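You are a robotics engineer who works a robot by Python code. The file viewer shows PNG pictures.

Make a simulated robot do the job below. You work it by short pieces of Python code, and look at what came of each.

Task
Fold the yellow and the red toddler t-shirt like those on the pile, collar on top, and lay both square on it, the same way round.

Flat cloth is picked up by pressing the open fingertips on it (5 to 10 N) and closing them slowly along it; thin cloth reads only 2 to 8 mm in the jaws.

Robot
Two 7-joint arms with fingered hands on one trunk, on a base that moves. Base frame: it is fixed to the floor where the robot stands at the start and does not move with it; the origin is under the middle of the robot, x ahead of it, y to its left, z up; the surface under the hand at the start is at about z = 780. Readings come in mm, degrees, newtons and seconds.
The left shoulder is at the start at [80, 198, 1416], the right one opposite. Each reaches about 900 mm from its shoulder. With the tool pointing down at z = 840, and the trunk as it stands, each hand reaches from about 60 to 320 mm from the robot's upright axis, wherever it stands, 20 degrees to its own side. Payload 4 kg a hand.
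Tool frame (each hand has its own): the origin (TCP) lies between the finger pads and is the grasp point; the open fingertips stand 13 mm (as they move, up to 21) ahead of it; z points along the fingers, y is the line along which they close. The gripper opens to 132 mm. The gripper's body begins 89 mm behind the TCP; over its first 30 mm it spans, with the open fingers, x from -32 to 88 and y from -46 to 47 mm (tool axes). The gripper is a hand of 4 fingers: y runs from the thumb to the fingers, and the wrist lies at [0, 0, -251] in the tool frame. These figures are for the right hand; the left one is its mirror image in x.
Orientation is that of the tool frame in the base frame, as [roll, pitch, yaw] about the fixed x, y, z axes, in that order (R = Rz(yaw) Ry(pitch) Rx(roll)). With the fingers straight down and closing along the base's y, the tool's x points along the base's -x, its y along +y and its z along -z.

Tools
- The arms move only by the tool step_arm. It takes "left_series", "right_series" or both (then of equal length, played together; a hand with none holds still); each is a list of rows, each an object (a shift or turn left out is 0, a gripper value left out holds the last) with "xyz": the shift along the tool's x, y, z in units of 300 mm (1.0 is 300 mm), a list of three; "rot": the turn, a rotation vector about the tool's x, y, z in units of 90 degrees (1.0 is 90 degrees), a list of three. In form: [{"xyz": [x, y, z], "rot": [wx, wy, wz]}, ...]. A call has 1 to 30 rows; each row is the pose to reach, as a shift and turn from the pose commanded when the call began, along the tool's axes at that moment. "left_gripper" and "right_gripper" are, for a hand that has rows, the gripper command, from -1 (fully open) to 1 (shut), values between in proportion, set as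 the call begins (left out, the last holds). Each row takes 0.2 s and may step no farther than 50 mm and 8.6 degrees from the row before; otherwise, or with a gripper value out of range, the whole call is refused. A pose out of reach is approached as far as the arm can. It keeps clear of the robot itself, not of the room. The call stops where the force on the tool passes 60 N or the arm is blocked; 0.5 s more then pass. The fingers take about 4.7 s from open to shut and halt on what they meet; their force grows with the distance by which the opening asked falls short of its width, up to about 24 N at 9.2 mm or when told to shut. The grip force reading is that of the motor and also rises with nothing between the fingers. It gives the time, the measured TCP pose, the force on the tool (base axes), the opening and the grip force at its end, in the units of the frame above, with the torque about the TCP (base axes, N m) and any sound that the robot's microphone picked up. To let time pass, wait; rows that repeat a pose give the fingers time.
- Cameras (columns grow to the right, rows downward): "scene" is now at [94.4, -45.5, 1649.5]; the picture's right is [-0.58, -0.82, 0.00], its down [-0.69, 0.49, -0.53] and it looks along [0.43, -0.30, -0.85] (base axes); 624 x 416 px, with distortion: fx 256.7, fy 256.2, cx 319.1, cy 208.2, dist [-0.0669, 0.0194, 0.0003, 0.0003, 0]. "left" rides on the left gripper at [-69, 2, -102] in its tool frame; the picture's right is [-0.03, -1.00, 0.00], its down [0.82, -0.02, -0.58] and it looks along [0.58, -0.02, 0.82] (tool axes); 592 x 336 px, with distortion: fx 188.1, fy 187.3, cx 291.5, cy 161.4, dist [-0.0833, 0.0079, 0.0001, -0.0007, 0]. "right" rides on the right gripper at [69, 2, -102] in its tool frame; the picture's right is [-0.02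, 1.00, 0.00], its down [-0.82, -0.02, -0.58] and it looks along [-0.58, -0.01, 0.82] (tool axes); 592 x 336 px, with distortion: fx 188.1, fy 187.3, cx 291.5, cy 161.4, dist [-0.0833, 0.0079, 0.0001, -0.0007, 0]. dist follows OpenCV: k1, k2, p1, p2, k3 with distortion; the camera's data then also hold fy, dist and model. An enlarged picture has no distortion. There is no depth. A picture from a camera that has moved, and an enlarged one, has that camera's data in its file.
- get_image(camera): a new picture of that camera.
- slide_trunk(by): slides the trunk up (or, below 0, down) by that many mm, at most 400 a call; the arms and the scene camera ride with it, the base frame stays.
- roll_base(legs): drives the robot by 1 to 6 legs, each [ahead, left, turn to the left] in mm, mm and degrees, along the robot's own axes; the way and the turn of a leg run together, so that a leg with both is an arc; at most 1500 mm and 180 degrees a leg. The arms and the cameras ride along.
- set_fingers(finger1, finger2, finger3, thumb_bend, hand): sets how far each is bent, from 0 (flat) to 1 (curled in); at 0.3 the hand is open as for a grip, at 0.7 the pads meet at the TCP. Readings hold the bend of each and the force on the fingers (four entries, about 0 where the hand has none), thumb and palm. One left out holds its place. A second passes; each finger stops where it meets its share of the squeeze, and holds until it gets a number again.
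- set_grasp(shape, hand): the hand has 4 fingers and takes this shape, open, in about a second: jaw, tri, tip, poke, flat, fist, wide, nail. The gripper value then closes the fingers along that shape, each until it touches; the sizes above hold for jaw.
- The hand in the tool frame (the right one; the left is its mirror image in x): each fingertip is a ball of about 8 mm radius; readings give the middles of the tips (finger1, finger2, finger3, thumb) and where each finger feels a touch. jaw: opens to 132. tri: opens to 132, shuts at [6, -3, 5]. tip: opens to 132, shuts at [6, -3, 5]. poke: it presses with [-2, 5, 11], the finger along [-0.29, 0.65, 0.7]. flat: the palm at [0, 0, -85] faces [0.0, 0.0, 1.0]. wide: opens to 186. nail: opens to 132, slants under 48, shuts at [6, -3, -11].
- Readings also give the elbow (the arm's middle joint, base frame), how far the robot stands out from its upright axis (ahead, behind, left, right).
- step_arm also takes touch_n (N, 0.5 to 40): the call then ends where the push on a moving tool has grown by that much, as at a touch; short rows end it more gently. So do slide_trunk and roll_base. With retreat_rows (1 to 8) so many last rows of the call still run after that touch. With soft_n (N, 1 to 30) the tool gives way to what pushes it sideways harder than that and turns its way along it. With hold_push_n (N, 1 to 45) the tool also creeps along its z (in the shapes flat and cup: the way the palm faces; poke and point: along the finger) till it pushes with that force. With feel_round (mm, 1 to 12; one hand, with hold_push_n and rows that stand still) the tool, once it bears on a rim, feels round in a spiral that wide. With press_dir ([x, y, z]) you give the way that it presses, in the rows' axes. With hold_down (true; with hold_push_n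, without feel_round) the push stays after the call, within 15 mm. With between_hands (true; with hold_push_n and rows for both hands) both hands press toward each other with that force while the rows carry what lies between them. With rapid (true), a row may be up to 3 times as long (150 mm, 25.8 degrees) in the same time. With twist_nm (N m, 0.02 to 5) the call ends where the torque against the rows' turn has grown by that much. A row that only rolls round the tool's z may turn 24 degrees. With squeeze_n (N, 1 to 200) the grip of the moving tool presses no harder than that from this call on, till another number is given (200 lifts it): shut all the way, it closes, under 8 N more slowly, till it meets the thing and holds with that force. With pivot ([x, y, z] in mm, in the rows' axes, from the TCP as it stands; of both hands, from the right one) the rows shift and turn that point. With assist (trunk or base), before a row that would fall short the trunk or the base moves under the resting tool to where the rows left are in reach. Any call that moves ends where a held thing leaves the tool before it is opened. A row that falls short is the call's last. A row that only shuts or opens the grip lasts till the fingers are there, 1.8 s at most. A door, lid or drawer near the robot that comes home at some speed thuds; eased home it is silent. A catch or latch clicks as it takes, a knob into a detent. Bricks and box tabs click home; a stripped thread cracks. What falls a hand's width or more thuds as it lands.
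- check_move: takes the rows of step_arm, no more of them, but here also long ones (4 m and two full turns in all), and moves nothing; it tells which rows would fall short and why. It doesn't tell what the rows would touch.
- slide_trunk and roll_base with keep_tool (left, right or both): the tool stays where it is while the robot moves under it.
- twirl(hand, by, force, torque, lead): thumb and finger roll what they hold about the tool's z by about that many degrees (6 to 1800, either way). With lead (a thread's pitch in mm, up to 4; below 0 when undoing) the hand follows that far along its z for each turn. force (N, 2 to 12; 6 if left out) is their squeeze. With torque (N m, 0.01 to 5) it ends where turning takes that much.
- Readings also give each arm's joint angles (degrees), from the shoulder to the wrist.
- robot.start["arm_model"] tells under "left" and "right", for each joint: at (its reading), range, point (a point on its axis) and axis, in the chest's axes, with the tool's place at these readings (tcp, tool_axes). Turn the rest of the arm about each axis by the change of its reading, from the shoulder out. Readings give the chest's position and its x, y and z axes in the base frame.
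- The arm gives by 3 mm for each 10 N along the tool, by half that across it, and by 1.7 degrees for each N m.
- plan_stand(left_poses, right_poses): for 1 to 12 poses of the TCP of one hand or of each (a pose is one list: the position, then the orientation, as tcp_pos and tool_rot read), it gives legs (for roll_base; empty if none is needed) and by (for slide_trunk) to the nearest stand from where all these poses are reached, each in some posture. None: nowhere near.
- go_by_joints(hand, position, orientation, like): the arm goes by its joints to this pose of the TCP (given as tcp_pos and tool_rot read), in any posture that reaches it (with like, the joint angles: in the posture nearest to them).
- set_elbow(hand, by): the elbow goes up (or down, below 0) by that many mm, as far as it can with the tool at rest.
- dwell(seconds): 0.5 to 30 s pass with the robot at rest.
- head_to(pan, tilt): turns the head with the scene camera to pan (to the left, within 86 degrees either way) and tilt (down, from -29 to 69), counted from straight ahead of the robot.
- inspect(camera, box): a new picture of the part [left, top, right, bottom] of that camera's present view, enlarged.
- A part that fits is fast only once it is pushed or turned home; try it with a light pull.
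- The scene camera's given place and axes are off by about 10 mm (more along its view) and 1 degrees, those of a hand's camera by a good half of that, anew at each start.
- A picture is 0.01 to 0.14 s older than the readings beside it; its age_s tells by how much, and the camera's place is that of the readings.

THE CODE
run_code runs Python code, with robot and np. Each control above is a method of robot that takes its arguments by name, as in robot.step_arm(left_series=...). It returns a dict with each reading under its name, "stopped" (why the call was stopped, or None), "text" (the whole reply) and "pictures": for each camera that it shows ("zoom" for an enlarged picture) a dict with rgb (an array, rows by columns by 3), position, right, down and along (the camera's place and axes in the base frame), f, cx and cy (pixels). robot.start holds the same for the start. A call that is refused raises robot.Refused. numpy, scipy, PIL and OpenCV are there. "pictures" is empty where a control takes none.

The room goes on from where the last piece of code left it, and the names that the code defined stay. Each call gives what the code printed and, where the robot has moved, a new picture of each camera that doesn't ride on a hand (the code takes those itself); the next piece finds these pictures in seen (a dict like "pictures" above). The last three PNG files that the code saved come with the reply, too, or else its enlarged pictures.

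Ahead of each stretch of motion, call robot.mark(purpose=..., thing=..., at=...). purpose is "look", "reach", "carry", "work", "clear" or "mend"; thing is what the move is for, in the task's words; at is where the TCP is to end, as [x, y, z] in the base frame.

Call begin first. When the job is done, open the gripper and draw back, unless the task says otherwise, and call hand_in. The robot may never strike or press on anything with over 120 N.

Request:
begin()

```text
The code runs in /workdir/runs/start0.
clock: 0.0
left_tcp_pos: [385.0, -52.4, 1007.9]
left_tool_rot: [-180.0, -0.1, 180.0]
left_contact_force: [0.0, 0.0, 0.0]
left_wrist_torque: [0.0, 0.0, 0.0]
left_finger_gap: 131.9
left_finger_force: 0.1
left_shape: jaw
left_bend: [0.3, 0.3, 0.3, 0.3]
left_finger forces: [0.0, 0.0, 0.0, 0.1, 0.0, 0.0]
left_fingertips: [[-18.5, 74.4, 5.7], [18.4, 73.9, 4.8], [17.9, -73.5, 5.4], [-17.5, -74.4, 5.1]]
left_joint angles: [-39.3, -23.2, 78.6, 53.4, 126.4, 139.7, -104.4]
left_elbow: [152.0, 139.0, 1196.0]
right_tcp_pos: [302.3, -345.8, 978.9]
right_tool_rot: [180.0, 0.0, 179.9]
right_contact_force: [0.0, 0.0, 0.0]
right_wrist_torque: [0.0, 0.0, 0.0]
right_finger_gap: 131.9
right_finger_force: 0.1
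right_shape: jaw
right_bend: [0.3, 0.3, 0.3, 0.3]
right_finger forces: [0.1, 0.1, 0.0, 0.0, 0.0, 0.0]
right_fingertips: [[17.6, 74.5, 5.1], [-17.4, 73.7, 5.8], [-17.4, -74.3, 5.4], [18.8, -73.8, 4.7]]
right_joint angles: [33.7, -38.6, 54.1, 100.0, 66.0, -154.8, -57.7]
right_elbow: [59.0, -183.0, 1132.0]
trunk travel left (down, up): [-825.0, 15.0]
robot x, y, heading: [0.8, 3.3, -0.1]
stands out: [480.0, 280.0, 320.0, 430.0]
chest position: [1.5, -1.1, 1415.7]
chest axes: [[1.0, 0.0, -0.0011], [0.0, 1.0, 0.0008], [0.0011, -0.0008, 1.0]]
head pan, tilt: [-35.2, 58.2]
at 0 s; pictures: scene
```

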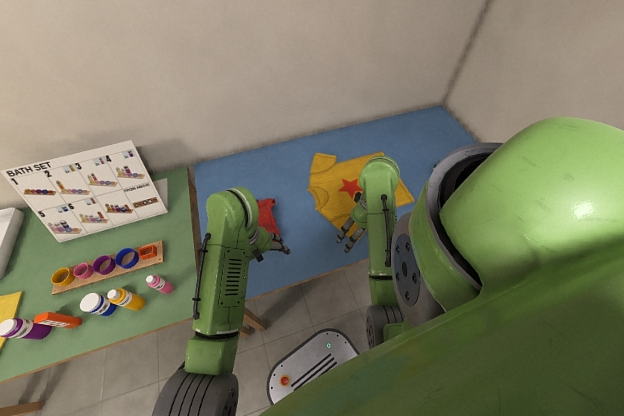

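```python
import numpy as np, cv2
from PIL import Image
print(robot.start.keys())
print(robot.start['text'] if 'text' in robot.start else '')
print(robot.start['arm_model'])
def save(p,name,s=1):
    im=Image.fromarray(p['rgb'])
    if s!=1: im=im.resize((int(im.width*s),int(im.height*s)),Image.LANCZOS)
    im.save(name)
r=robot.inspect(camera='scene',box=[180,90,480,290]); z=r['pictures']['zoom']; print({k:v for k,v in z.items() if k!='rgb'}, z['rgb'].shape); save(z,'z.png')
L=robot.get_image(camera='left')['pictures']['left']; save(L,'l.png',2)
R=robot.get_image(camera='right')['pictures']['right']; save(R,'r.png',2)
print({k:v for k,v in L.items() if k!='rgb'})
print({k:v for k,v in R.items() if k!='rgb'})
```

```text
dict_keys(['stopped', 'text', 'clock', 'left_tcp_pos', 'left_tool_rot', 'left_contact_force', 'left_wrist_torque', 'left_finger_gap', 'left_finger_force', 'left_shape', 'left_bend', 'left_finger forces', 'left_fingertips', 'left_joint angles', 'left_elbow', 'right_tcp_pos', 'right_tool_rot', 'right_contact_force', 'right_wrist_torque', 'right_finger_gap', 'right_finger_force', 'right_shape', 'right_bend', 'right_finger forces', 'right_fingertips', 'right_joint angles', 'right_elbow', 'trunk travel left (down, up)', 'robot x, y, heading', 'stands out', 'chest position', 'chest axes', 'head pan, tilt', 'pictures', 'arm_model'])
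clock: 0.0
left_tcp_pos: [385.0, -52.4, 1007.9]
left_tool_rot: [-180.0, -0.1, 180.0]
left_contact_force: [0.0, 0.0, 0.0]
left_wrist_torque: [0.0, 0.0, 0.0]
left_finger_gap: 131.9
left_finger_force: 0.1
left_shape: jaw
left_bend: [0.3, 0.3, 0.3, 0.3]
left_finger forces: [0.0, 0.0, 0.0, 0.1, 0.0, 0.0]
left_fingertips: [[-18.5, 74.4, 5.7], [18.4, 73.9, 4.8], [17.9, -73.5, 5.4], [-17.5, -74.4, 5.1]]
left_joint angles: [-39.3, -23.2, 78.6, 53.4, 126.4, 139.7, -104.4]
left_elbow: [152.0, 139.0, 1196.0]
right_tcp_pos: [302.3, -345.8, 978.9]
right_tool_rot: [180.0, 0.0, 179.9]
right_contact_force: [0.0, 0.0, 0.0]
right_wrist_torque: [0.0, 0.0, 0.0]
right_finger_gap: 131.9
right_finger_force: 0.1
right_shape: jaw
right_bend: [0.3, 0.3, 0.3, 0.3]
right_finger forces: [0.1, 0.1, 0.0, 0.0, 0.0, 0.0]
right_fingertips: [[17.6, 74.5, 5.1], [-17.4, 73.7, 5.8], [-17.4, -74.3, 5.4], [18.8, -73.8, 4.7]]
right_joint angles: [33.7, -38.6, 54.1, 100.0, 66.0, -154.8, -57.7]
right_elbow: [59.0, -183.0, 1132.0]
trunk travel left (down, up): [-825.0, 15.0]
robot x, y, heading: [0.8, 3.3, -0.1]
stands out: [480.0, 280.0, 320.0, 430.0]
chest position: [1.5, -1.1, 1415.7]
chest axes: [[1.0, 0.0, -0.0011], [0.0, 1.0, 0.0008], [0.0011, -0.0008, 1.0]]
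head pan, tilt: [-35.2, 58.2]
{'left': {'at': [-39.29, -23.19, 78.59, 53.37, 126.35, 139.72, -104.42], 'range': [[-107.0, 107.0], [-66.0, 124.0], [-26.0, 95.0], [2.0, 147.0], [-164.0, 164.0], [-164.0, 164.0], [-172.0, 172.0]], 'point': [[78.4, 198.7, 100.1], [78.5, 198.6, 0.1], [27.5, 240.3, -154.4], [150.4, 139.8, -219.9], [230.9, 73.9, -222.4], [382.9, -50.4, -155.4], [382.9, -50.6, -225.4]], 'axis': [[-0.0011, 0.0008, 1.0], [-0.6332, -0.774, -0.0001], [-0.6332, -0.774, -0.0001], [-0.6332, -0.774, -0.0001], [-0.7325, 0.5993, -0.3231], [-0.2158, 0.8396, 0.4985], [0.0001, 0.0021, 1.0]], 'slides': [False, False, False, False, False, False, False], 'tcp': [382.9, -50.9, -406.7], 'tool_axes': [[-1.0, -0.0002, 0.0001], [-0.0002, 1.0, -0.002], [-0.0001, -0.0021, -1.0]]}, 'right': {'at': [33.72, -38.63, 54.07, 100.02, 66.0, -154.85, -57.68], 'range': [[-107.0, 107.0], [-66.0, 124.0], [-26.0, 95.0], [2.0, 147.0], [-164.0, 164.0], [-164.0, 164.0], [-172.0, 172.0]], 'point': [[78.4, -196.4, 100.4], [78.5, -196.5, 0.4], [-8.6, -138.4, -131.0], [57.7, -182.6, -283.1], [143.9, -240.1, -273.6], [299.6, -344.0, -184.2], [299.8, -344.1, -254.2]], 'axis': [[0.0011, -0.0008, -1.0], [-0.5551, -0.8318, 0.0], [-0.5551, -0.8318, 0.0], [-0.5551, -0.8318, 0.0], [0.7506, -0.5009, 0.431], [0.4635, -0.7328, -0.4983], [0.0025, -0.001, -1.0]], 'slides': [False, False, False, False, False, False, False], 'tcp': [300.2, -344.3, -435.5], 'tool_axes': [[-1.0, 0.001, -0.0025], [0.001, 1.0, -0.001], [0.0025, -0.001, -1.0]]}}
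{'position': array([  94.4,  -45.5, 1649.5]), 'right': array([-0.5771, -0.8167,  0.    ]), 'down': array([-0.6943,  0.4906, -0.5265]), 'along': array([ 0.43  , -0.3039, -0.8501]), 'f': 512.9, 'cx': 288.8, 'cy': 245.1, 'age_s': 0.068} (414, 624, 3)
{'position': array([ 453.7,  -50. , 1109.3]), 'right': array([ 2.500e-02, -9.997e-01,  8.000e-04]), 'down': array([-0.815 , -0.0199,  0.5792]), 'along': array([-0.579 , -0.0151, -0.8153]), 'f': 188.1, 'cx': 291.5, 'cy': 161.4, 'fy': 187.3, 'dist': array([-0.0833,  0.0079,  0.0001, -0.0007,  0.    ]), 'model': 'radial', 'age_s': 0.094}
{'position': array([ 233.4, -343.8, 1080. ]), 'right': array([0.0271, 0.9997, 0.    ]), 'down': array([ 0.8156, -0.0222,  0.5782]), 'along': array([ 0.578 , -0.0156, -0.8159]), 'f': 188.1, 'cx': 291.5, 'cy': 161.4, 'fy': 187.3, 'dist': array([-0.0833,  0.0079,  0.0001, -0.0007,  0.    ]), 'model': 'radial', 'age_s': 0.092}
at 0 s; pictures: z.png, l.png, r.png
```

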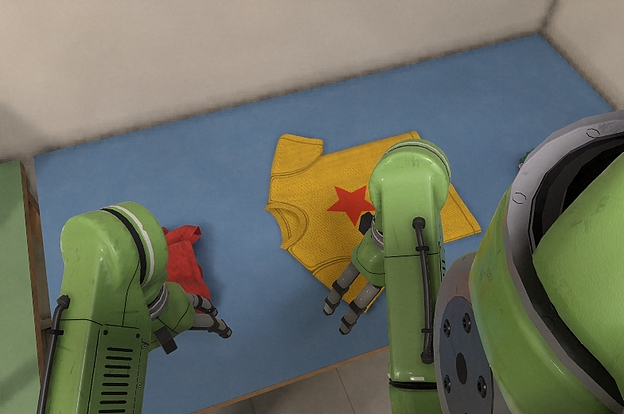

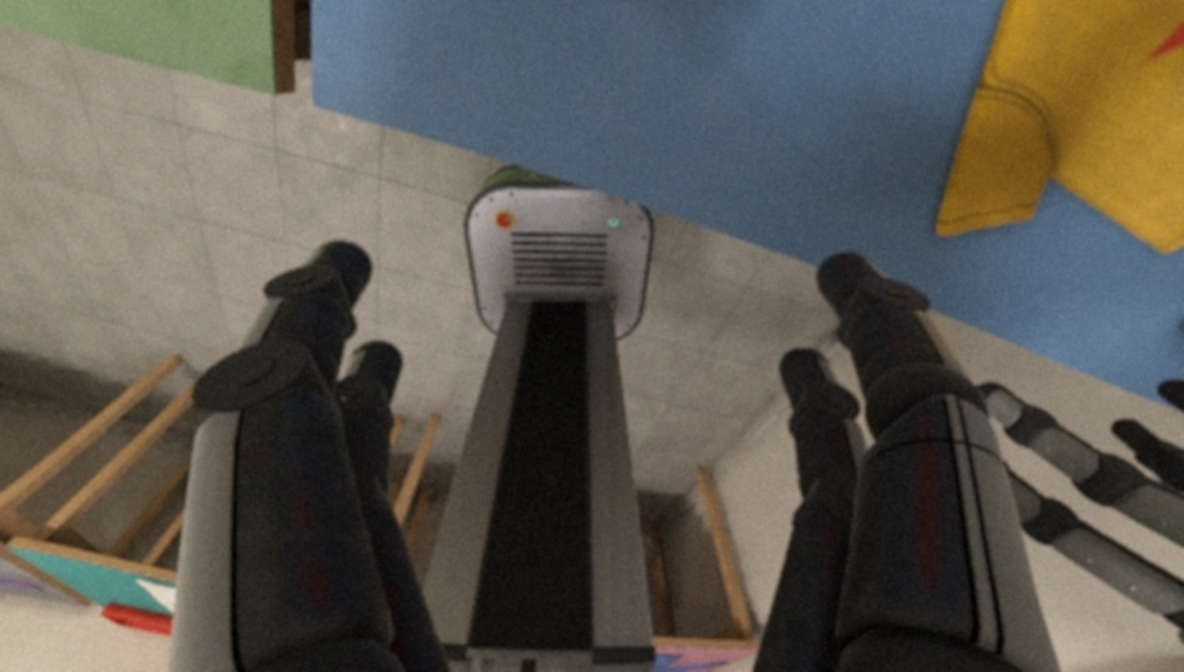

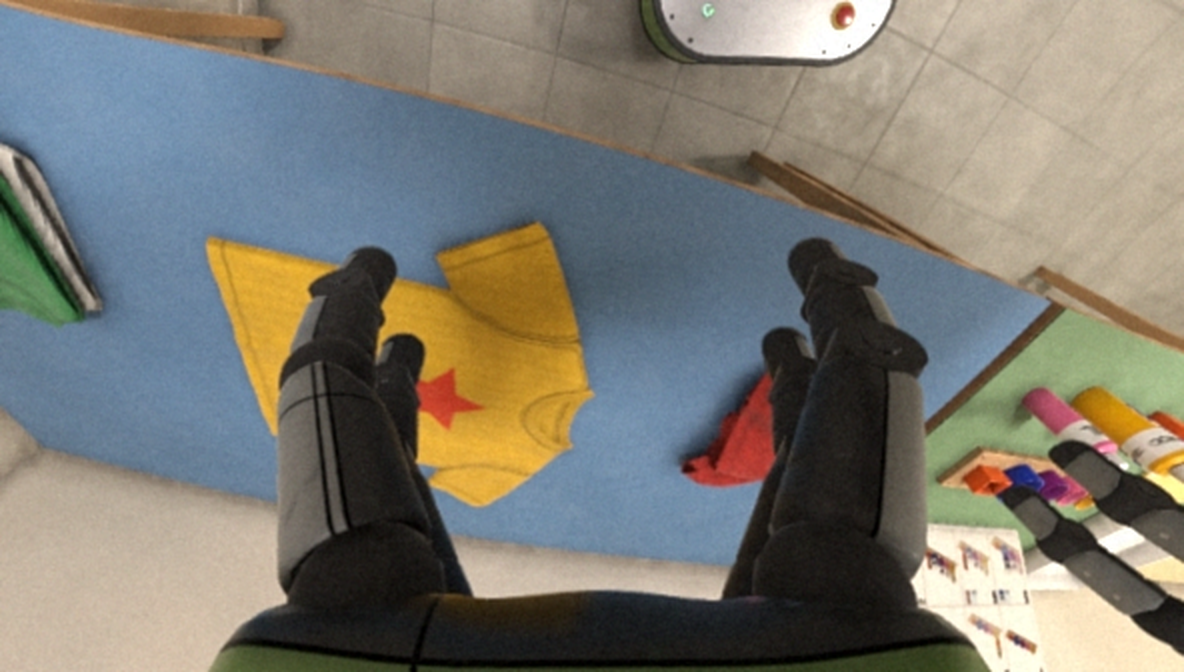

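```python
from PIL import ImageDraw
from scipy.spatial.transform import Rotation as Rot
def proj(p,P):
    P=np.asarray(P,float); d=P-p['position']
    x=d@p['right']; y=d@p['down']; z=d@p['along']
    z=np.where(z<1,np.nan,z)
    x=x/z;y=y/z
    k=p.get('dist',None)
    if k is not None:
        r2=x*x+y*y; rad=1+k[0]*r2+k[1]*r2**2+k[4]*r2**3
        xd=x*rad+2*k[2]*x*y+k[3]*(r2+2*x*x); yd=y*rad+k[2]*(r2+2*y*y)+2*k[3]*x*y
        x=np.where(r2<6,xd,np.nan);y=yd
    return np.stack([x*p['f']+p['cx'],y*p.get('fy',p['f'])+p['cy']],-1)
def ray(p,u,v):
    x=(u-p['cx'])/p['f']; y=(v-p['cy'])/p.get('fy',p['f'])
    k=p.get('dist',None)
    if k is not None:
        xd,yd=x,y
        for i in range(50):
            r2=x*x+y*y; rad=1+k[0]*r2+k[1]*r2**2+k[4]*r2**3
            x=(xd-(2*k[2]*x*y+k[3]*(r2+2*x*x)))/rad; y=(yd-(k[2]*(r2+2*y*y)+2*k[3]*x*y))/rad
    return x*p['right']+y*p['down']+p['along']
def bp(p,u,v,z=780):
    d=ray(p,u,v); t=(z-p['position'][2])/d[2]; return p['position']+t*d
def ortho(p,x0,x1,y0,y1,z=780,s=1.0,grid=100,name=None):
    # up = +x, left=+y
    H=int((x1-x0)*s);W=int((y1-y0)*s)
    X=x1-(np.arange(H)+.5)/s; Y=y1-(np.arange(W)+.5)/s
    P=np.stack(list(np.meshgrid(X,Y,indexing='ij'))+[np.full((H,W),float(z))],-1)
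    uv=np.nan_to_num(proj(p,P),nan=-10).astype(np.float32)
    im=cv2.remap(p['rgb'],uv[...,0],uv[...,1],cv2.INTER_CUBIC)
    if name is None: return im
    I=Image.fromarray(im); D=ImageDraw.Draw(I,'RGBA')
    if grid:
      for x in range(int(np.ceil(x0/grid))*grid,int(x1)+1,grid):
        D.line([(0,(x1-x)*s),(W,(x1-x)*s)],fill=(255,255,255,70)); D.text((2,(x1-x)*s),str(x),fill=(255,255,255,255))
      for y in range(int(np.ceil(y0/grid))*grid,int(y1)+1,grid):
        D.line([((y1-y)*s,0),((y1-y)*s,H)],fill=(255,255,255,70)); D.text(((y1-y)*s+2,2),str(y),fill=(255,255,255,255))
    I.save(name); return im
S=robot.get_image(camera='scene')['pictures']['scene']
print({k:v for k,v in S.items() if k!='rgb'})
ortho(S,-100,1000,-1300,400,s=0.7,name='a.png');
ortho(R,-100,1000,-1300,400,s=0.7,name='b.png');
```

```text
{'position': array([  94.4,  -45.5, 1649.5]), 'right': array([-0.5771, -0.8167,  0.    ]), 'down': array([-0.6943,  0.4906, -0.5265]), 'along': array([ 0.43  , -0.3039, -0.8501]), 'f': 256.7, 'cx': 319.1, 'cy': 208.2, 'fy': 256.2, 'dist': array([-0.0669,  0.0194,  0.0003,  0.0003,  0.    ]), 'model': 'radial', 'age_s': 0.068}
at 0 s; pictures: a.png, b.png
```

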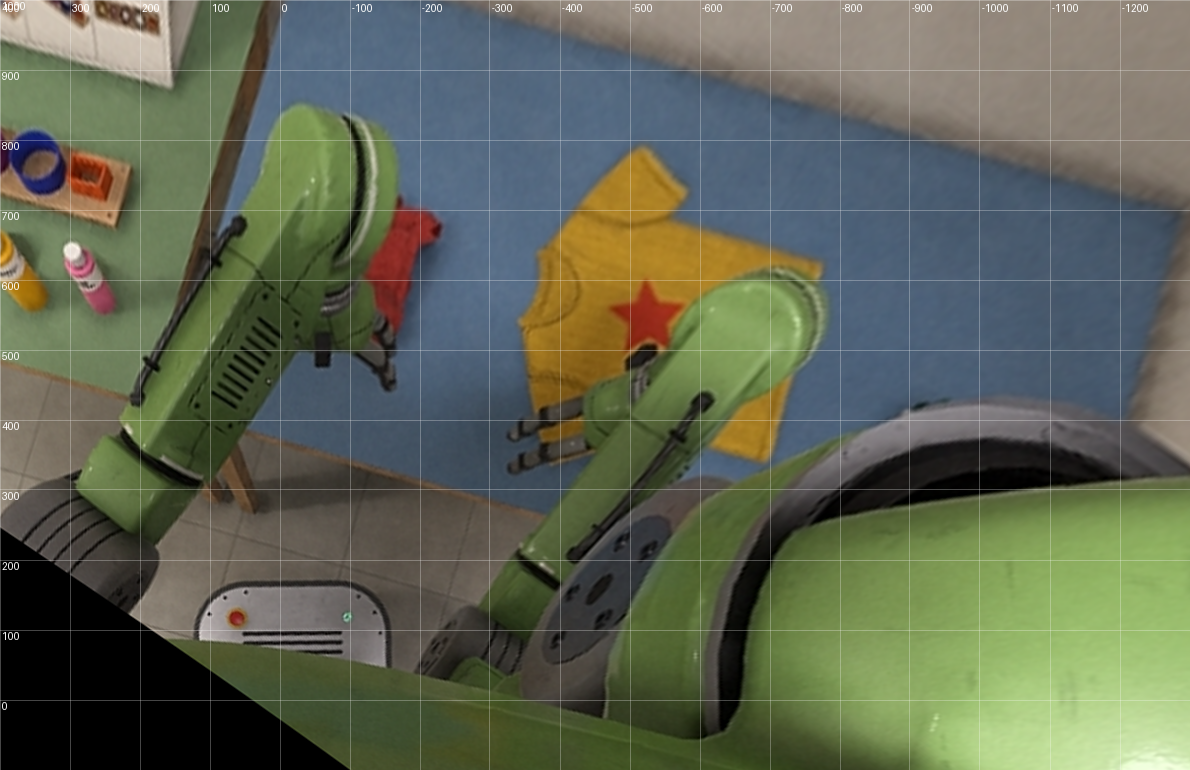

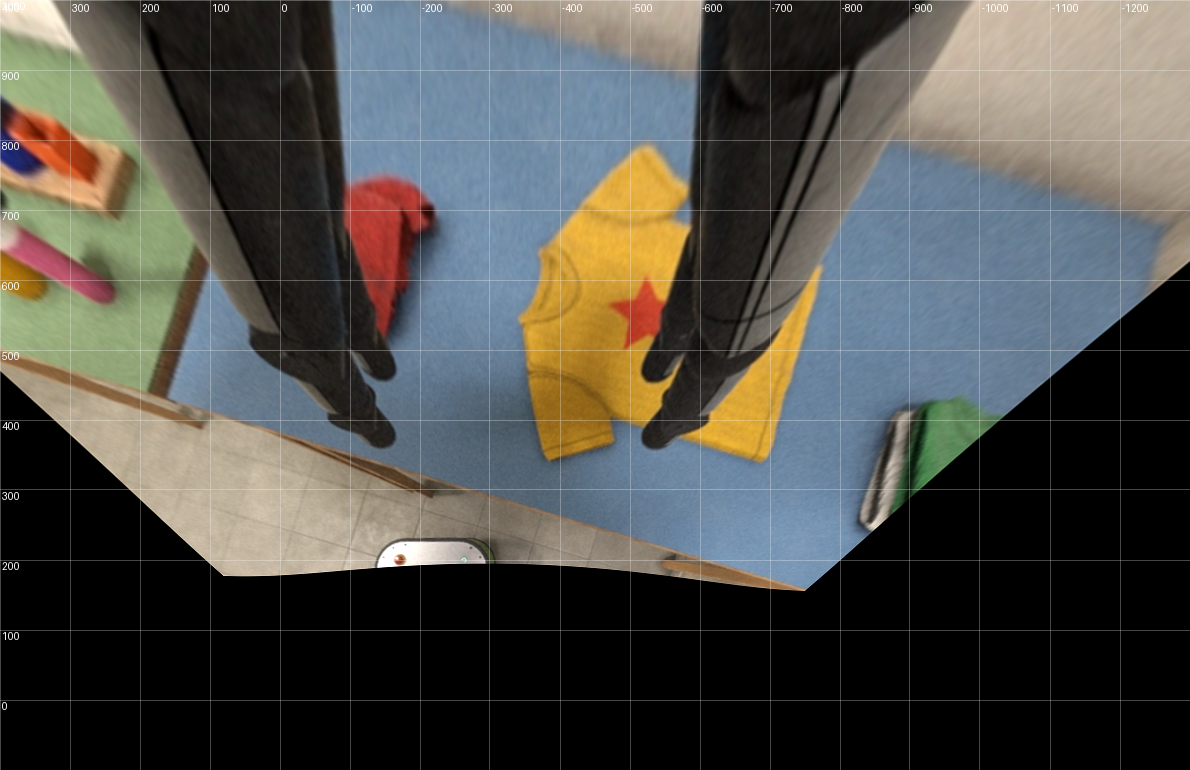

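```python
for nm,p,pts in [('R',R,[(100/2,17/2),(400/2,90/2),(700/2,172/2),(1040/2,296/2)]),('L',L,[(315/2,105/2),(500/2,163/2),(700/2,225/2),(1000/2,342/2)]),('S',S,[(250,297),(300,282),(365,260),(197,166),(442,105)])]:
    P=np.array([bp(p,*q) for q in pts]); print(nm,P.round())
    n=4 if nm!='S' else 3
    c=np.polyfit(P[:n,1],P[:n,0],1); print(np.degrees(np.arctan(c[0])), c[1]*np.cos(np.arctan(c[0])))
for z in (200,250,300): print(z,bp(L,560/2,300/2,z).round(),bp(L,560/2,188/2,z).round(), bp(S,310,335,z).round())
for u,v in [(560/2,650/2),(560/2,671/2)]:
    d=ray(L,u,v)
    for x in (-50,0,50,100): print(x,(L['position']+d*(x-L['position'][0])/d[0]).round())
r=robot.inspect(camera='right',box=[0,40,130,190]); save(r['pictures']['zoom'],'z.png')
r=robot.inspect(camera='left',box=[180,200,380,336]); save(r['pictures']['zoom'],'z2.png')
```

```text
R [[ 171. -683.  780.]
 [ 241. -473.  780.]
 [ 305. -255.  780.]
 [ 424.  140.  780.]]
16.990866676194774 365.36999122326733
L [[ 429.  164.  780.]
 [ 383.   17.  780.]
 [ 333. -161.  780.]
 [ 203. -584.  780.]]
16.78440234322957 363.35811313563516
S [[  383.    31.   780.]
 [  330.  -133.   780.]
 [  263.  -364.   780.]
 [ 1037.   -35.   780.]
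 [  690. -1292.   780.]]
16.897465066680606 356.5655740474406
200 [-114.    1.  200.] [202.  -2. 200.] [227. -82. 200.]
250 [-83.  -2. 250.] [216.  -5. 250.] [222. -80. 250.]
300 [-51.  -5. 300.] [230.  -8. 300.] [218. -79. 300.]
-50 [ -50.  -38. 1007.]
0 [   0.  -39. 1017.]
50 [  50.  -41. 1027.]
100 [ 100.  -42. 1037.]
-50 [ -50.  -39. 1026.]
0 [   0.  -40. 1034.]
50 [  50.  -41. 1042.]
100 [ 100.  -42. 1051.]
at 0 s; pictures: z.png, z2.png
```

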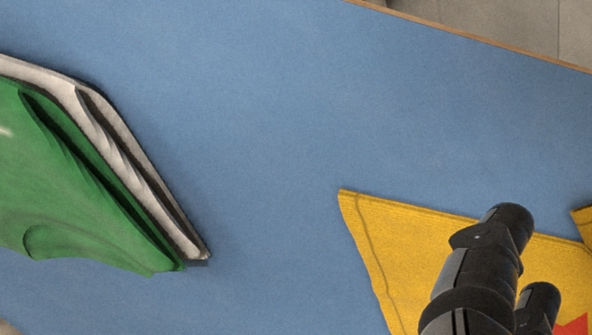

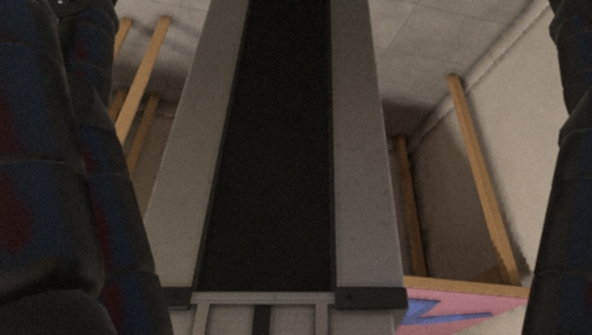

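```python
from scipy.optimize import least_squares
TH=np.radians(-16.85)
RT=Rot.from_euler('z',TH).as_matrix()   # table frame axes in base
def T2B(p): 
    p=np.asarray(p,float); return p@RT.T
def B2T(p): 
    p=np.asarray(p,float); return p@RT
def pT(p):
    q=dict(p)
    for k in ('position','right','down','along'): q[k]=B2T(p[k])
    return q
AM=robot.start['arm_model']
def rodr(a,t):
    a=a/np.linalg.norm(a); K=np.array([[0,-a[2],a[1]],[a[2],0,-a[0]],[-a[1],a[0],0]]); return np.eye(3)+np.sin(t)*K+(1-np.cos(t))*K@K
_A={h:(np.array(AM[h]['axis']),np.array(AM[h]['point']),np.array(AM[h]['at']),np.array(AM[h]['range'])) for h in AM}
def fk(h,q,full=False):
    ax,pt,at,rg=_A[h]
    Rm=np.eye(3);t=np.zeros(3);pts=[];axs=[]
    for i in range(7):
        pts.append(Rm@pt[i]+t); axs.append(Rm@ax[i])
        Ri=rodr(ax[i],np.radians(q[i]-at[i])); t=t+Rm@(pt[i]-Ri@pt[i]); Rm=Rm@Ri
    p=Rm@np.array(AM[h]['tcp'])+t; Q=Rm@np.array(AM[h]['tool_axes']).T
    return (p,Q,np.array(pts),np.array(axs)) if full else (p,Q)
def ik(h,p,Q,q0=None,n=80):
    ax,pt,at,rg=_A[h]; q=np.array(at if q0 is None else q0,float)
    for it in range(n):
        a,B,pts,axs=fk(h,q,True)
        e=np.r_[p-a,300*Rot.from_matrix(Q@B.T).as_rotvec()]
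        if np.linalg.norm(e)<0.5: break
        J=np.vstack([np.cross(axs,a-pts).T,300*axs.T])
        w=np.ones(7)
        for k in range(3):
            Jw=J*w
            dq=np.degrees(w*(Jw.T@np.linalg.solve(Jw@Jw.T+400*np.eye(6),e)))
            bad=((q<=rg[:,0]+2.01)&(dq<0))|((q>=rg[:,1]-2.01)&(dq>0))
            if not bad.any(): break
            w[bad]=0
        m=np.abs(dq).max()
        if m>12: dq*=12/m
        q=np.clip(q+dq,rg[:,0]+2,rg[:,1]-2)
    return q,np.linalg.norm(e)
def Rdown(yaw,tilt=0,tdir=0):
    # yaw: rotation about z from the start orientation (closing along y). tilt: fingers lean toward direction tdir (deg)
    R0=Rot.from_euler('z',yaw,degrees=True).as_matrix()@np.diag([-1.,1,-1])
    a=np.radians(tdir); axis=np.array([np.sin(a),-np.cos(a),0])
    return Rot.from_rotvec(axis*np.radians(tilt)).as_matrix()@R0
print(Rdown(0,30,0)[:,2])
for cz in (1416,1300,1200,1120):
    print('chest',cz)
    for y in (-500,-350,-200,0,150):
        row=''
        for x in range(200,901,50):
            q,e=ik('right',np.array([x,y,793-cz]),Rdown(0))
            q2,e2=ik('right',np.array([x,y,793-cz]),Rdown(0,30,0))
            row+=' %d%s'%(x,'*' if e<2 else ('t' if e2<2 else '-'))
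        print(y,row)
ortho(pT(S),300,1100,-1100,350,s=0.8,name='a.png');
ortho(pT(R),300,1100,-1100,350,s=0.8,name='b.png');
```

```text
[ 0.5        0.        -0.8660254]
chest 1416
-500  200* 250* 300* 350* 400* 450* 500* 550t 600t 650- 700- 750- 800- 850- 900-
-350  200* 250* 300* 350* 400* 450* 500* 550* 600t 650t 700- 750- 800- 850- 900-
-200  200* 250* 300* 350* 400* 450* 500* 550* 600* 650t 700t 750- 800- 850- 900-
0  200* 250* 300* 350* 400* 450* 500* 550* 600t 650t 700- 750- 800- 850- 900-
150  200* 250* 300* 350* 400* 450* 500t 550t 600- 650- 700- 750- 800- 850- 900-
chest 1300
-500  200* 250* 300* 350* 400* 450* 500* 550* 600t 650t 700- 750- 800- 850- 900-
-350  200* 250* 300* 350* 400* 450* 500* 550* 600* 650* 700t 750t 800- 850- 900-
-200  200* 250* 300* 350* 400* 450* 500* 550* 600* 650* 700t 750t 800- 850- 900-
0  200* 250* 300* 350* 400* 450* 500* 550* 600* 650t 700t 750t 800- 850- 900-
150  200* 250* 300* 350* 400* 450* 500* 550* 600t 650t 700- 750- 800- 850- 900-
chest 1200
-500  200* 250* 300* 350* 400* 450* 500* 550* 600* 650t 700t 750- 800- 850- 900-
-350  200* 250* 300* 350* 400* 450* 500* 550* 600* 650* 700t 750t 800t 850- 900-
-200  200* 250* 300* 350* 400* 450* 500* 550* 600* 650* 700* 750t 800t 850- 900-
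0  200* 250* 300* 350* 400* 450* 500* 550* 600* 650* 700t 750t 800- 850- 900-
150  200* 250* 300* 350* 400* 450* 500* 550* 600* 650t 700t 750- 800- 850- 900-
chest 1120
-500  200t 250t 300* 350* 400* 450* 500* 550* 600* 650t 700t 750t 800- 850- 900-
-350  200- 250t 300t 350t 400t 450* 500* 550* 600* 650* 700* 750t 800t 850- 900-
-200  200- 250- 300t 350t 400t 450t 500* 550* 600* 650* 700* 750t 800t 850- 900-
0  200t 250t 300t 350t 400* 450* 500* 550* 600* 650* 700t 750t 800t 850- 900-
150  200t 250* 300* 350* 400* 450* 500* 550* 600* 650t 700t 750- 800- 850- 900-
at 0 s; pictures: a.png, b.png
```

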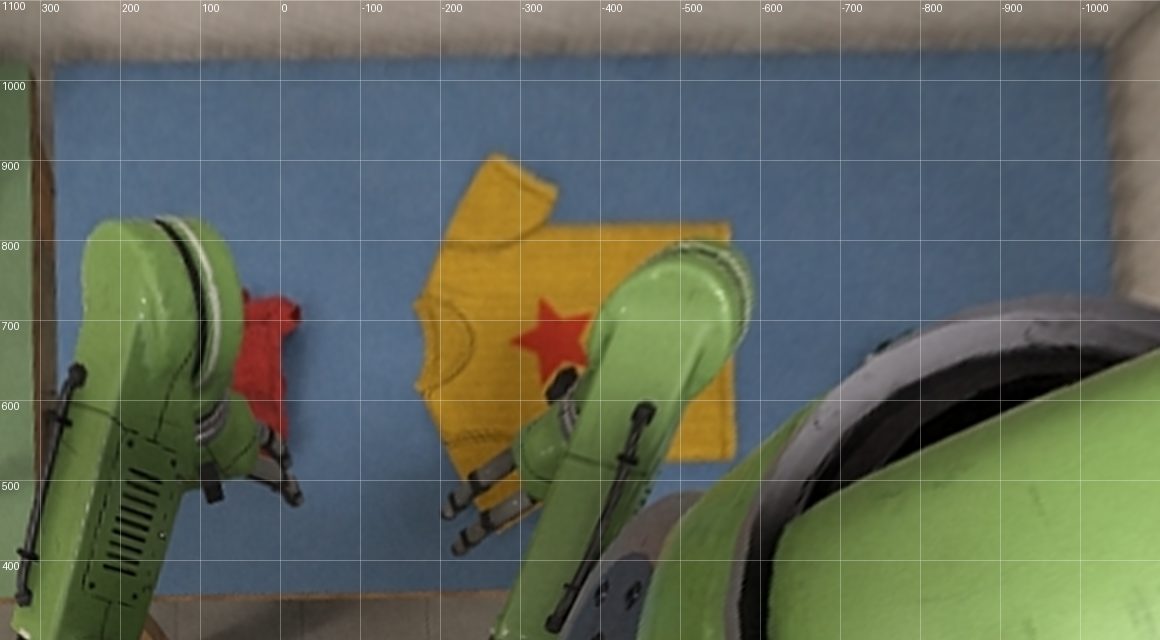

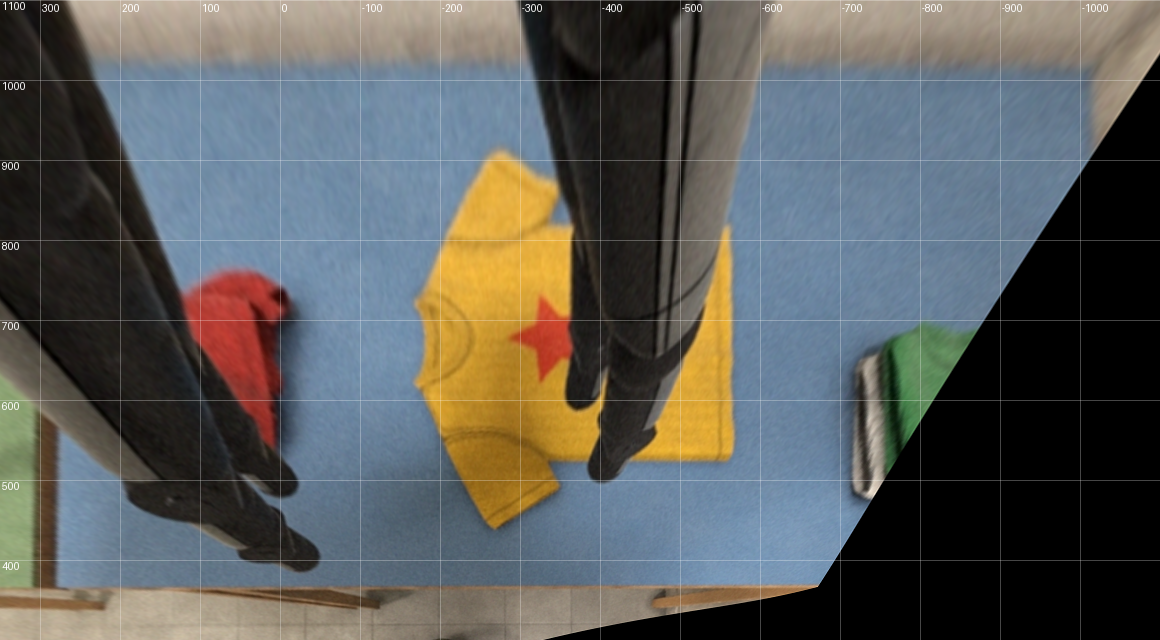

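```python
ST=dict(robot.start)
def upd(r):
    for k,v in r.items():
        if k not in('pictures',): ST[k]=v
    return r
def leg_to(u,v,head=-16.85):
    x,y,hd=ST['robot x, y, heading']
    tgt=T2B([u,v,0])[:2]; d=tgt-np.array([x,y]); a=np.radians(hd)
    d=np.array([[np.cos(a),np.sin(a)],[-np.sin(a),np.cos(a)]])@d
    t=np.radians(head-hd)
    if abs(t)>1e-3:
        V=np.array([[np.sin(t)/t,-(1-np.cos(t))/t],[(1-np.cos(t))/t,np.sin(t)/t]]); d=np.linalg.solve(V,d)
    return [float(d[0]),float(d[1]),float(np.degrees(t))]
def stand():
    x,y,hd=ST['robot x, y, heading']; return B2T([x,y,0])[:2].round(1),hd
leg=leg_to(200,-370); print(leg)
robot.mark(purpose='reach',thing='yellow t-shirt',at=T2B([502,-719,979]).tolist())
r=upd(robot.roll_base(legs=[leg])); print(r['text']); print(stand())
R=robot.get_image(camera='right')['pictures']['right']; save(R,'r.png',2)
```

```text
[144.18416718617203, -399.98929697335484, -16.75]
clock: 3.0
left_tcp_pos: [432.3, -584.9, 1008.6]
left_tool_rot: [-179.9, -0.1, 163.2]
left_contact_force: [-1.8, -1.1, -0.3]
left_wrist_torque: [0.15, -0.33, 0.04]
left_finger_gap: 131.9
left_finger_force: 0.1
left_shape: jaw
left_bend: [0.3, 0.3, 0.3, 0.3]
left_finger forces: [0.0, 0.0, 0.0, 0.1, 0.0, 0.1]
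left_fingertips: [[-18.5, 74.4, 5.7], [18.4, 73.9, 4.8], [17.9, -73.5, 5.4], [-17.5, -74.4, 5.1]]
left_joint angles: [-39.2, -23.3, 78.7, 53.3, 126.3, 139.9, -104.5]
left_elbow: [265.0, -337.0, 1196.0]
right_tcp_pos: [267.9, -841.9, 980.3]
right_tool_rot: [-179.9, 0.0, 163.1]
right_contact_force: [-0.1, 0.5, -0.4]
right_wrist_torque: [0.02, -0.08, -0.07]
right_finger_gap: 131.9
right_finger_force: 0.1
right_shape: jaw
right_bend: [0.3, 0.3, 0.3, 0.3]
right_finger forces: [0.0, 0.0, 0.0, 0.1, 0.1, 0.1]
right_fingertips: [[17.6, 74.5, 5.1], [-17.4, 73.7, 5.8], [-17.4, -74.3, 5.4], [18.8, -73.8, 4.7]]
right_joint angles: [33.7, -38.8, 54.3, 99.8, 66.2, -155.0, -57.5]
right_elbow: [82.0, -619.0, 1133.0]
trunk travel left (down, up): [-825.0, 15.0]
robot x, y, heading: [82.2, -427.1, -16.8]
stands out: [480.0, 280.0, 320.0, 430.0]
chest position: [80.2, -423.8, 1415.7]
chest axes: [[0.9569, -0.2904, -0.0002], [0.2904, 0.9569, -0.0017], [0.0007, 0.0016, 1.0]]
head pan, tilt: [-35.2, 58.2]
(array([ 202.5, -384.9]), -16.8)
at 3 s; pictures: scene, r.png
```

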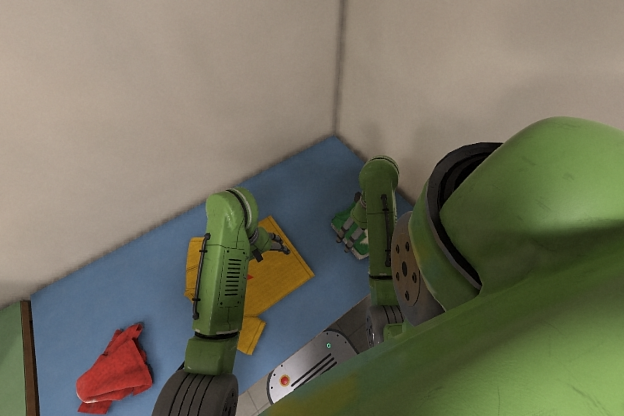

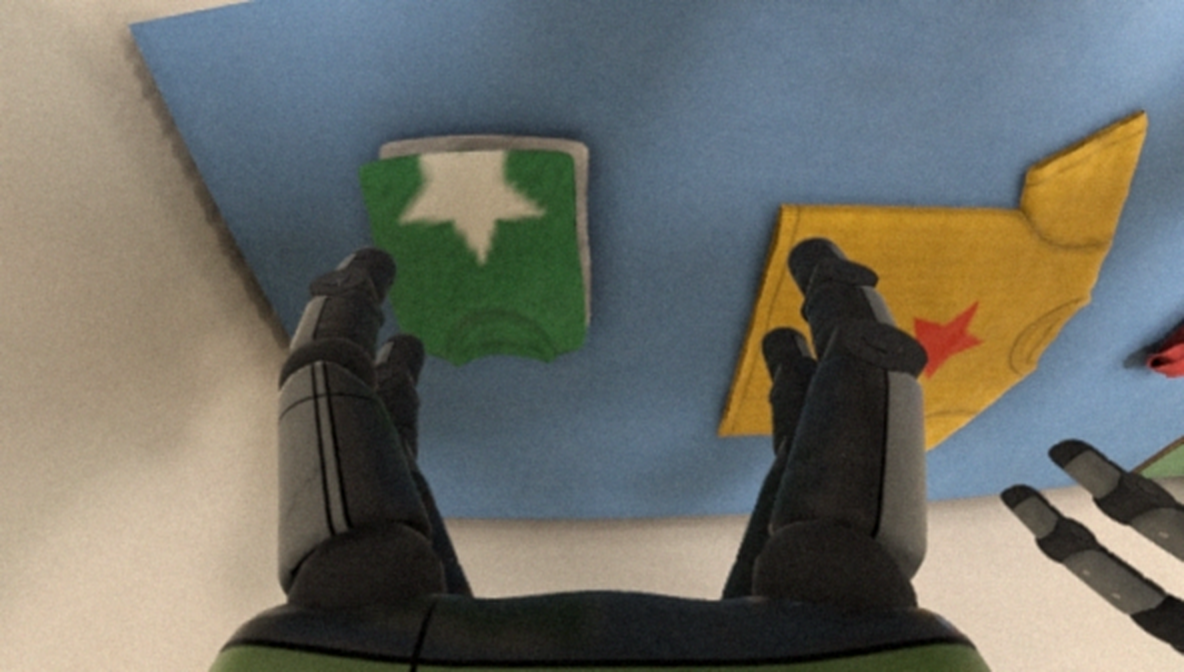

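```python
r=robot.inspect(camera='right',box=[160,55,330,195]); Zp=r['pictures']['zoom']; save(Zp,'z.png',2)
r=robot.inspect(camera='scene',box=[55,310,185,416]); Zr=r['pictures']['zoom']; save(Zr,'z2.png',2)
ortho(pT(Zp),420,740,-980,-660,z=815,s=3,grid=50,name='a.png');
```

```text
at 3 s; pictures: z.png, z2.png, a.png
```

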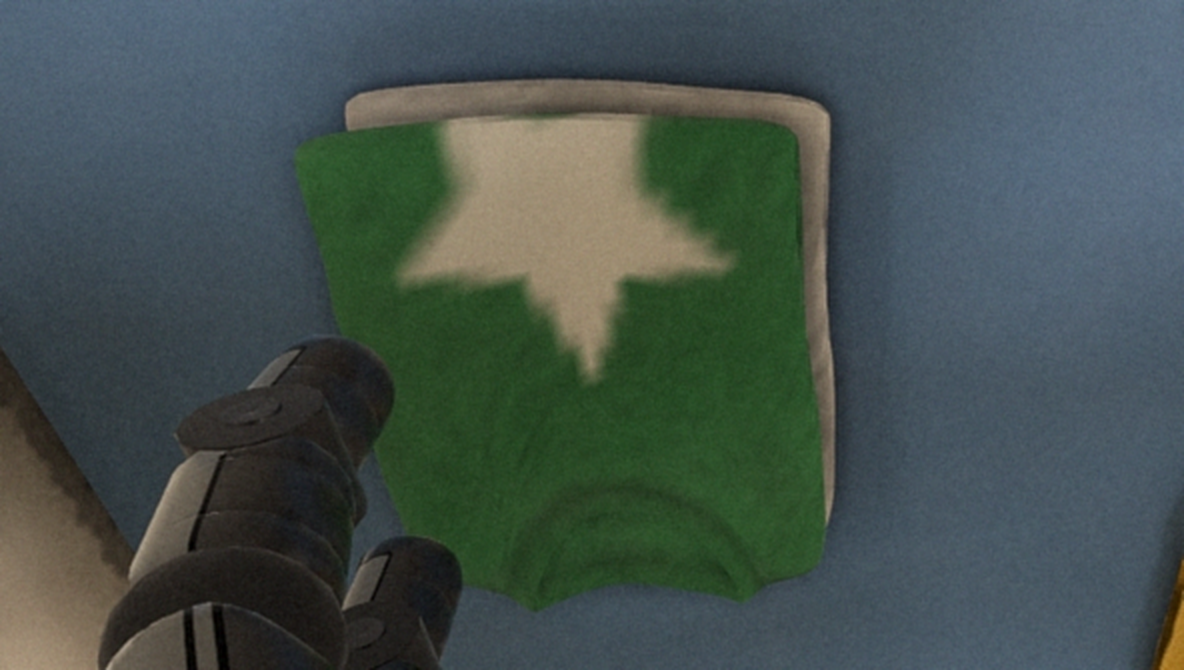

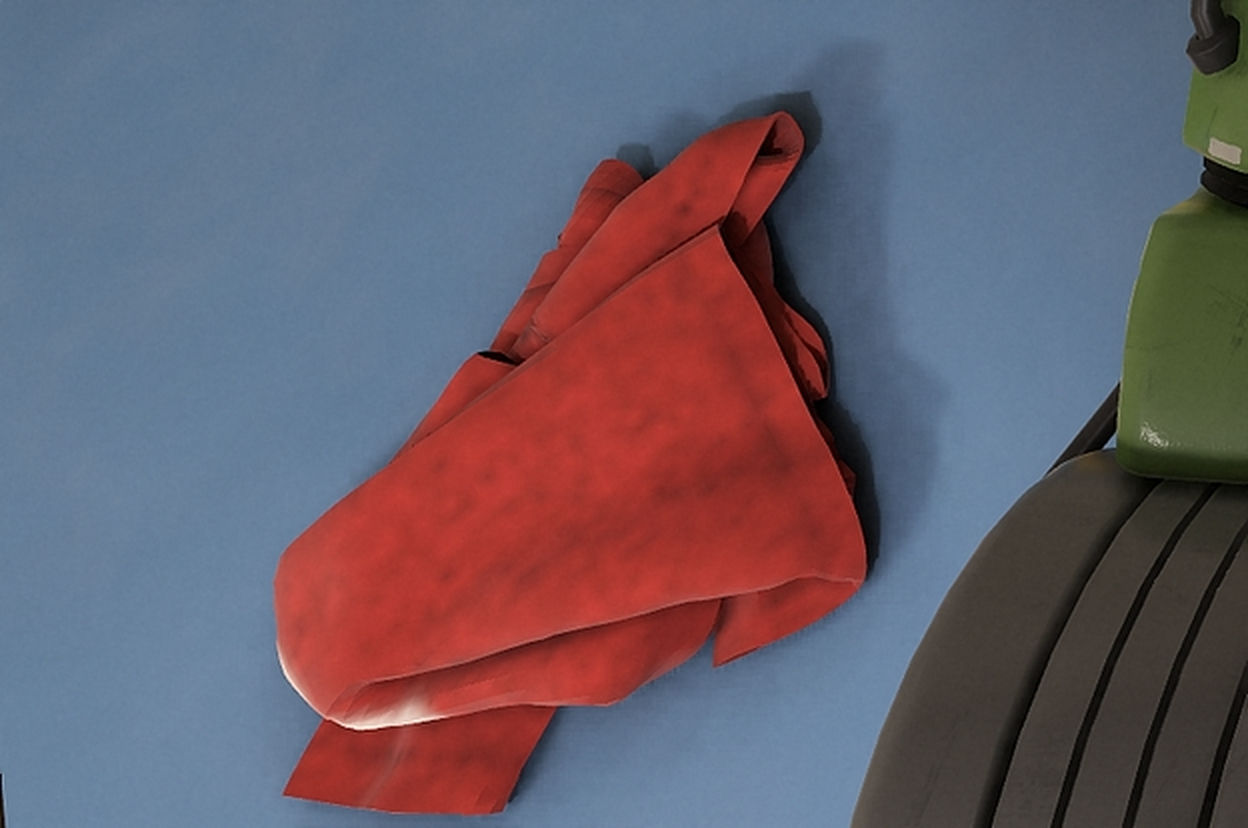

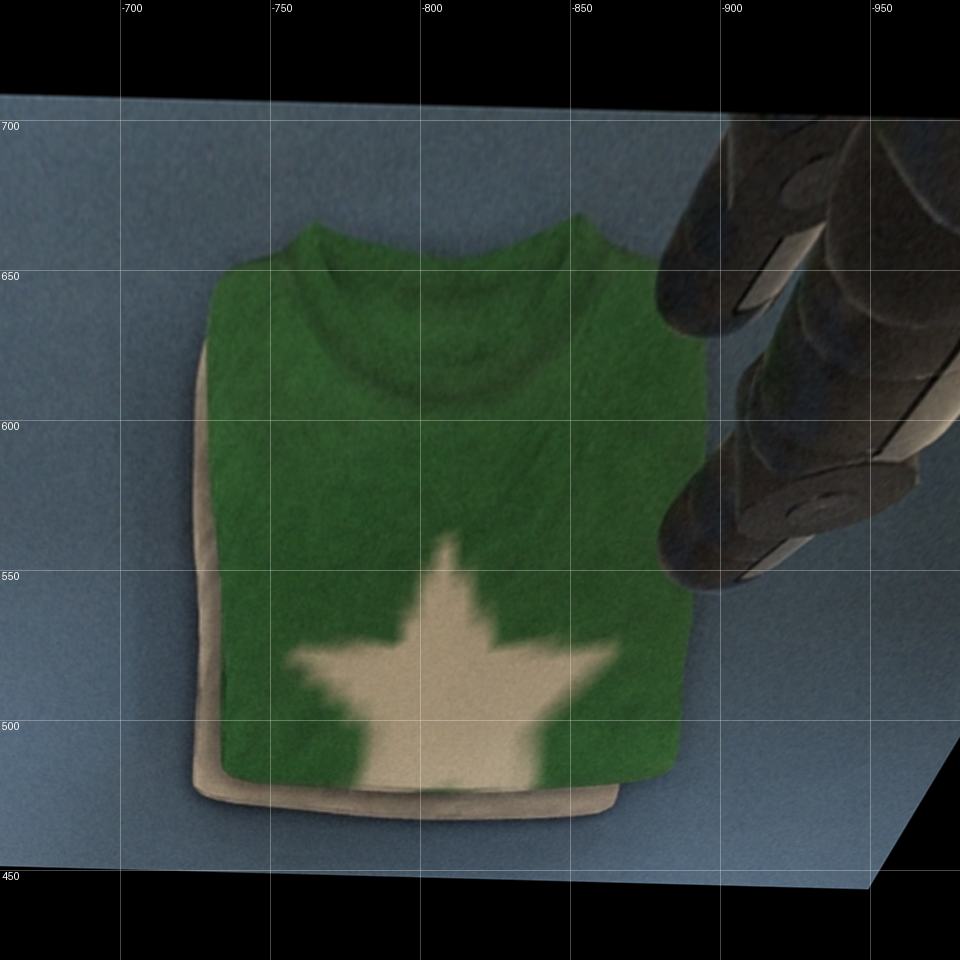

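```python
Rz=robot.inspect(camera='right',box=[340,40,592,240])['pictures']['zoom']
ortho(pT(Rz),400,950,-620,-120,s=1.8,grid=50,name='a.png');
L=robot.get_image(camera='left')['pictures']['left']
ortho(pT(L),300,750,-720,-120,s=1.8,grid=50,name='b.png');
save(robot.inspect(camera='scene',box=[90,315,165,390])['pictures']['zoom'],'z.png',2)
def reachT(h,pT_,Q,su,sv,cz,q0=None):
    return ik(h,np.array([pT_[0]-su,pT_[1]-sv,pT_[2]-cz]),Q,q0)
for su,cz in ((202,1200),(250,1300),(260,1300),(250,1260)):
    print(su,cz)
    for h,pts in (('left',[(880,-290,798),(750,-290,900),(650,-290,810),(470,-285,798)]),('right',[(803,-530,798),(715,-530,810),(540,-530,798)])):
        for p in pts:
            q,e=reachT(h,p,Rdown(90),su,-385,cz); print(h,p,q.round(),round(e,1), (fk(h,q,True)[2][3]+[su,-385,cz]).round())
```

```text
202 1200
left (880, -290, 798) [-10.  52.  15.  27. 142. 115. -28.] 0.3 [ 577. -238. 1065.]
left (750, -290, 900) [-12.   7.  73.  37. 108. 162. -60.] 0.1 [ 470. -228. 1042.]
left (650, -290, 810) [-16. -21.  72.  64. 115. 154. -49.] 0.0 [ 369. -211.  965.]
left (470, -285, 798) [-27. -59.  69. 105. 115. 154. -37.] 0.1 [ 211. -150.  953.]
right (803, -530, 798) [  -6.   30.   15.   67.   61. -149. -114.] 0.1 [ 509. -559.  964.]
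right (715, -530, 810) [  -7.   -1.   51.   67.   72. -161. -102.] 0.3 [ 429. -564.  953.]
right (540, -530, 798) [ -11.  -45.   67.   96.   72. -162.  -96.] 0.1 [ 258. -586.  940.]
250 1300
left (880, -290, 798) [-11.  36.  19.  32. 146. 106. -23.] 0.4 [ 582. -234. 1099.]
left (750, -290, 900) [-14.  -7.  63.  57. 120. 147. -46.] 0.0 [ 463. -220. 1068.]
left (650, -290, 810) [-18. -27.  55.  77. 131. 132. -31.] 0.1 [ 360. -197. 1018.]
left (470, -285, 798) [-35. -55.  45. 111. 137. 124.  -8.] 0.1 [ 218. -110. 1033.]
right (803, -530, 798) [  -6.   18.   13.   71.   46. -129. -127.] 0.0 [ 499. -563. 1017.]
right (715, -530, 810) [  -8.   -1.   23.   89.   56. -143. -116.] 0.4 [ 419. -570.  989.]
right (540, -530, 798) [ -14.  -32.   21.  119.   54. -140. -113.] 0.1 [ 248. -602.  986.]
260 1300
left (880, -290, 798) [-11.  32.  23.  35. 145. 108. -24.] 0.2 [ 581. -233. 1089.]
left (750, -290, 900) [-14. -10.  64.  58. 119. 148. -46.] 0.0 [ 464. -218. 1066.]
left (650, -290, 810) [-18. -29.  55.  79. 131. 133. -30.] 0.1 [ 361. -194. 1018.]
left (470, -285, 798) [-37. -56.  43. 112. 137. 123.  -6.] 0.3 [ 225. -101. 1035.]
right (803, -530, 798) [  -6.   16.   14.   73.   47. -130. -126.] 0.0 [ 500. -564. 1012.]
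right (715, -530, 810) [  -8.   -3.   23.   91.   57. -144. -115.] 0.3 [ 420. -571.  987.]
right (540, -530, 798) [ -14.  -33.   21.  121.   53. -139. -113.] 0.0 [ 248. -605.  988.]
250 1260
left (880, -290, 798) [-11.  33.  26.  35. 142. 115. -28.] 0.1 [ 578. -233. 1063.]
left (750, -290, 900) [-14.  -8.  71.  52. 113. 156. -53.] 0.3 [ 468. -221. 1051.]
left (650, -290, 810) [-18. -29.  62.  77. 125. 142. -37.] 0.0 [ 365. -198.  992.]
left (470, -285, 798) [-35. -58.  49. 115. 130. 135. -15.] 0.0 [ 221. -112.  999.]
right (803, -530, 798) [  -6.   17.   18.   74.   54. -140. -120.] 0.4 [ 504. -563.  984.]
right (715, -530, 810) [  -8.   -4.   31.   88.   67. -156. -105.] 0.1 [ 427. -569.  961.]
right (540, -530, 798) [ -14.  -36.   32.  119.   65. -153. -102.] 0.0 [ 256. -599.  954.]
at 3 s; pictures: a.png, b.png, z.png
```

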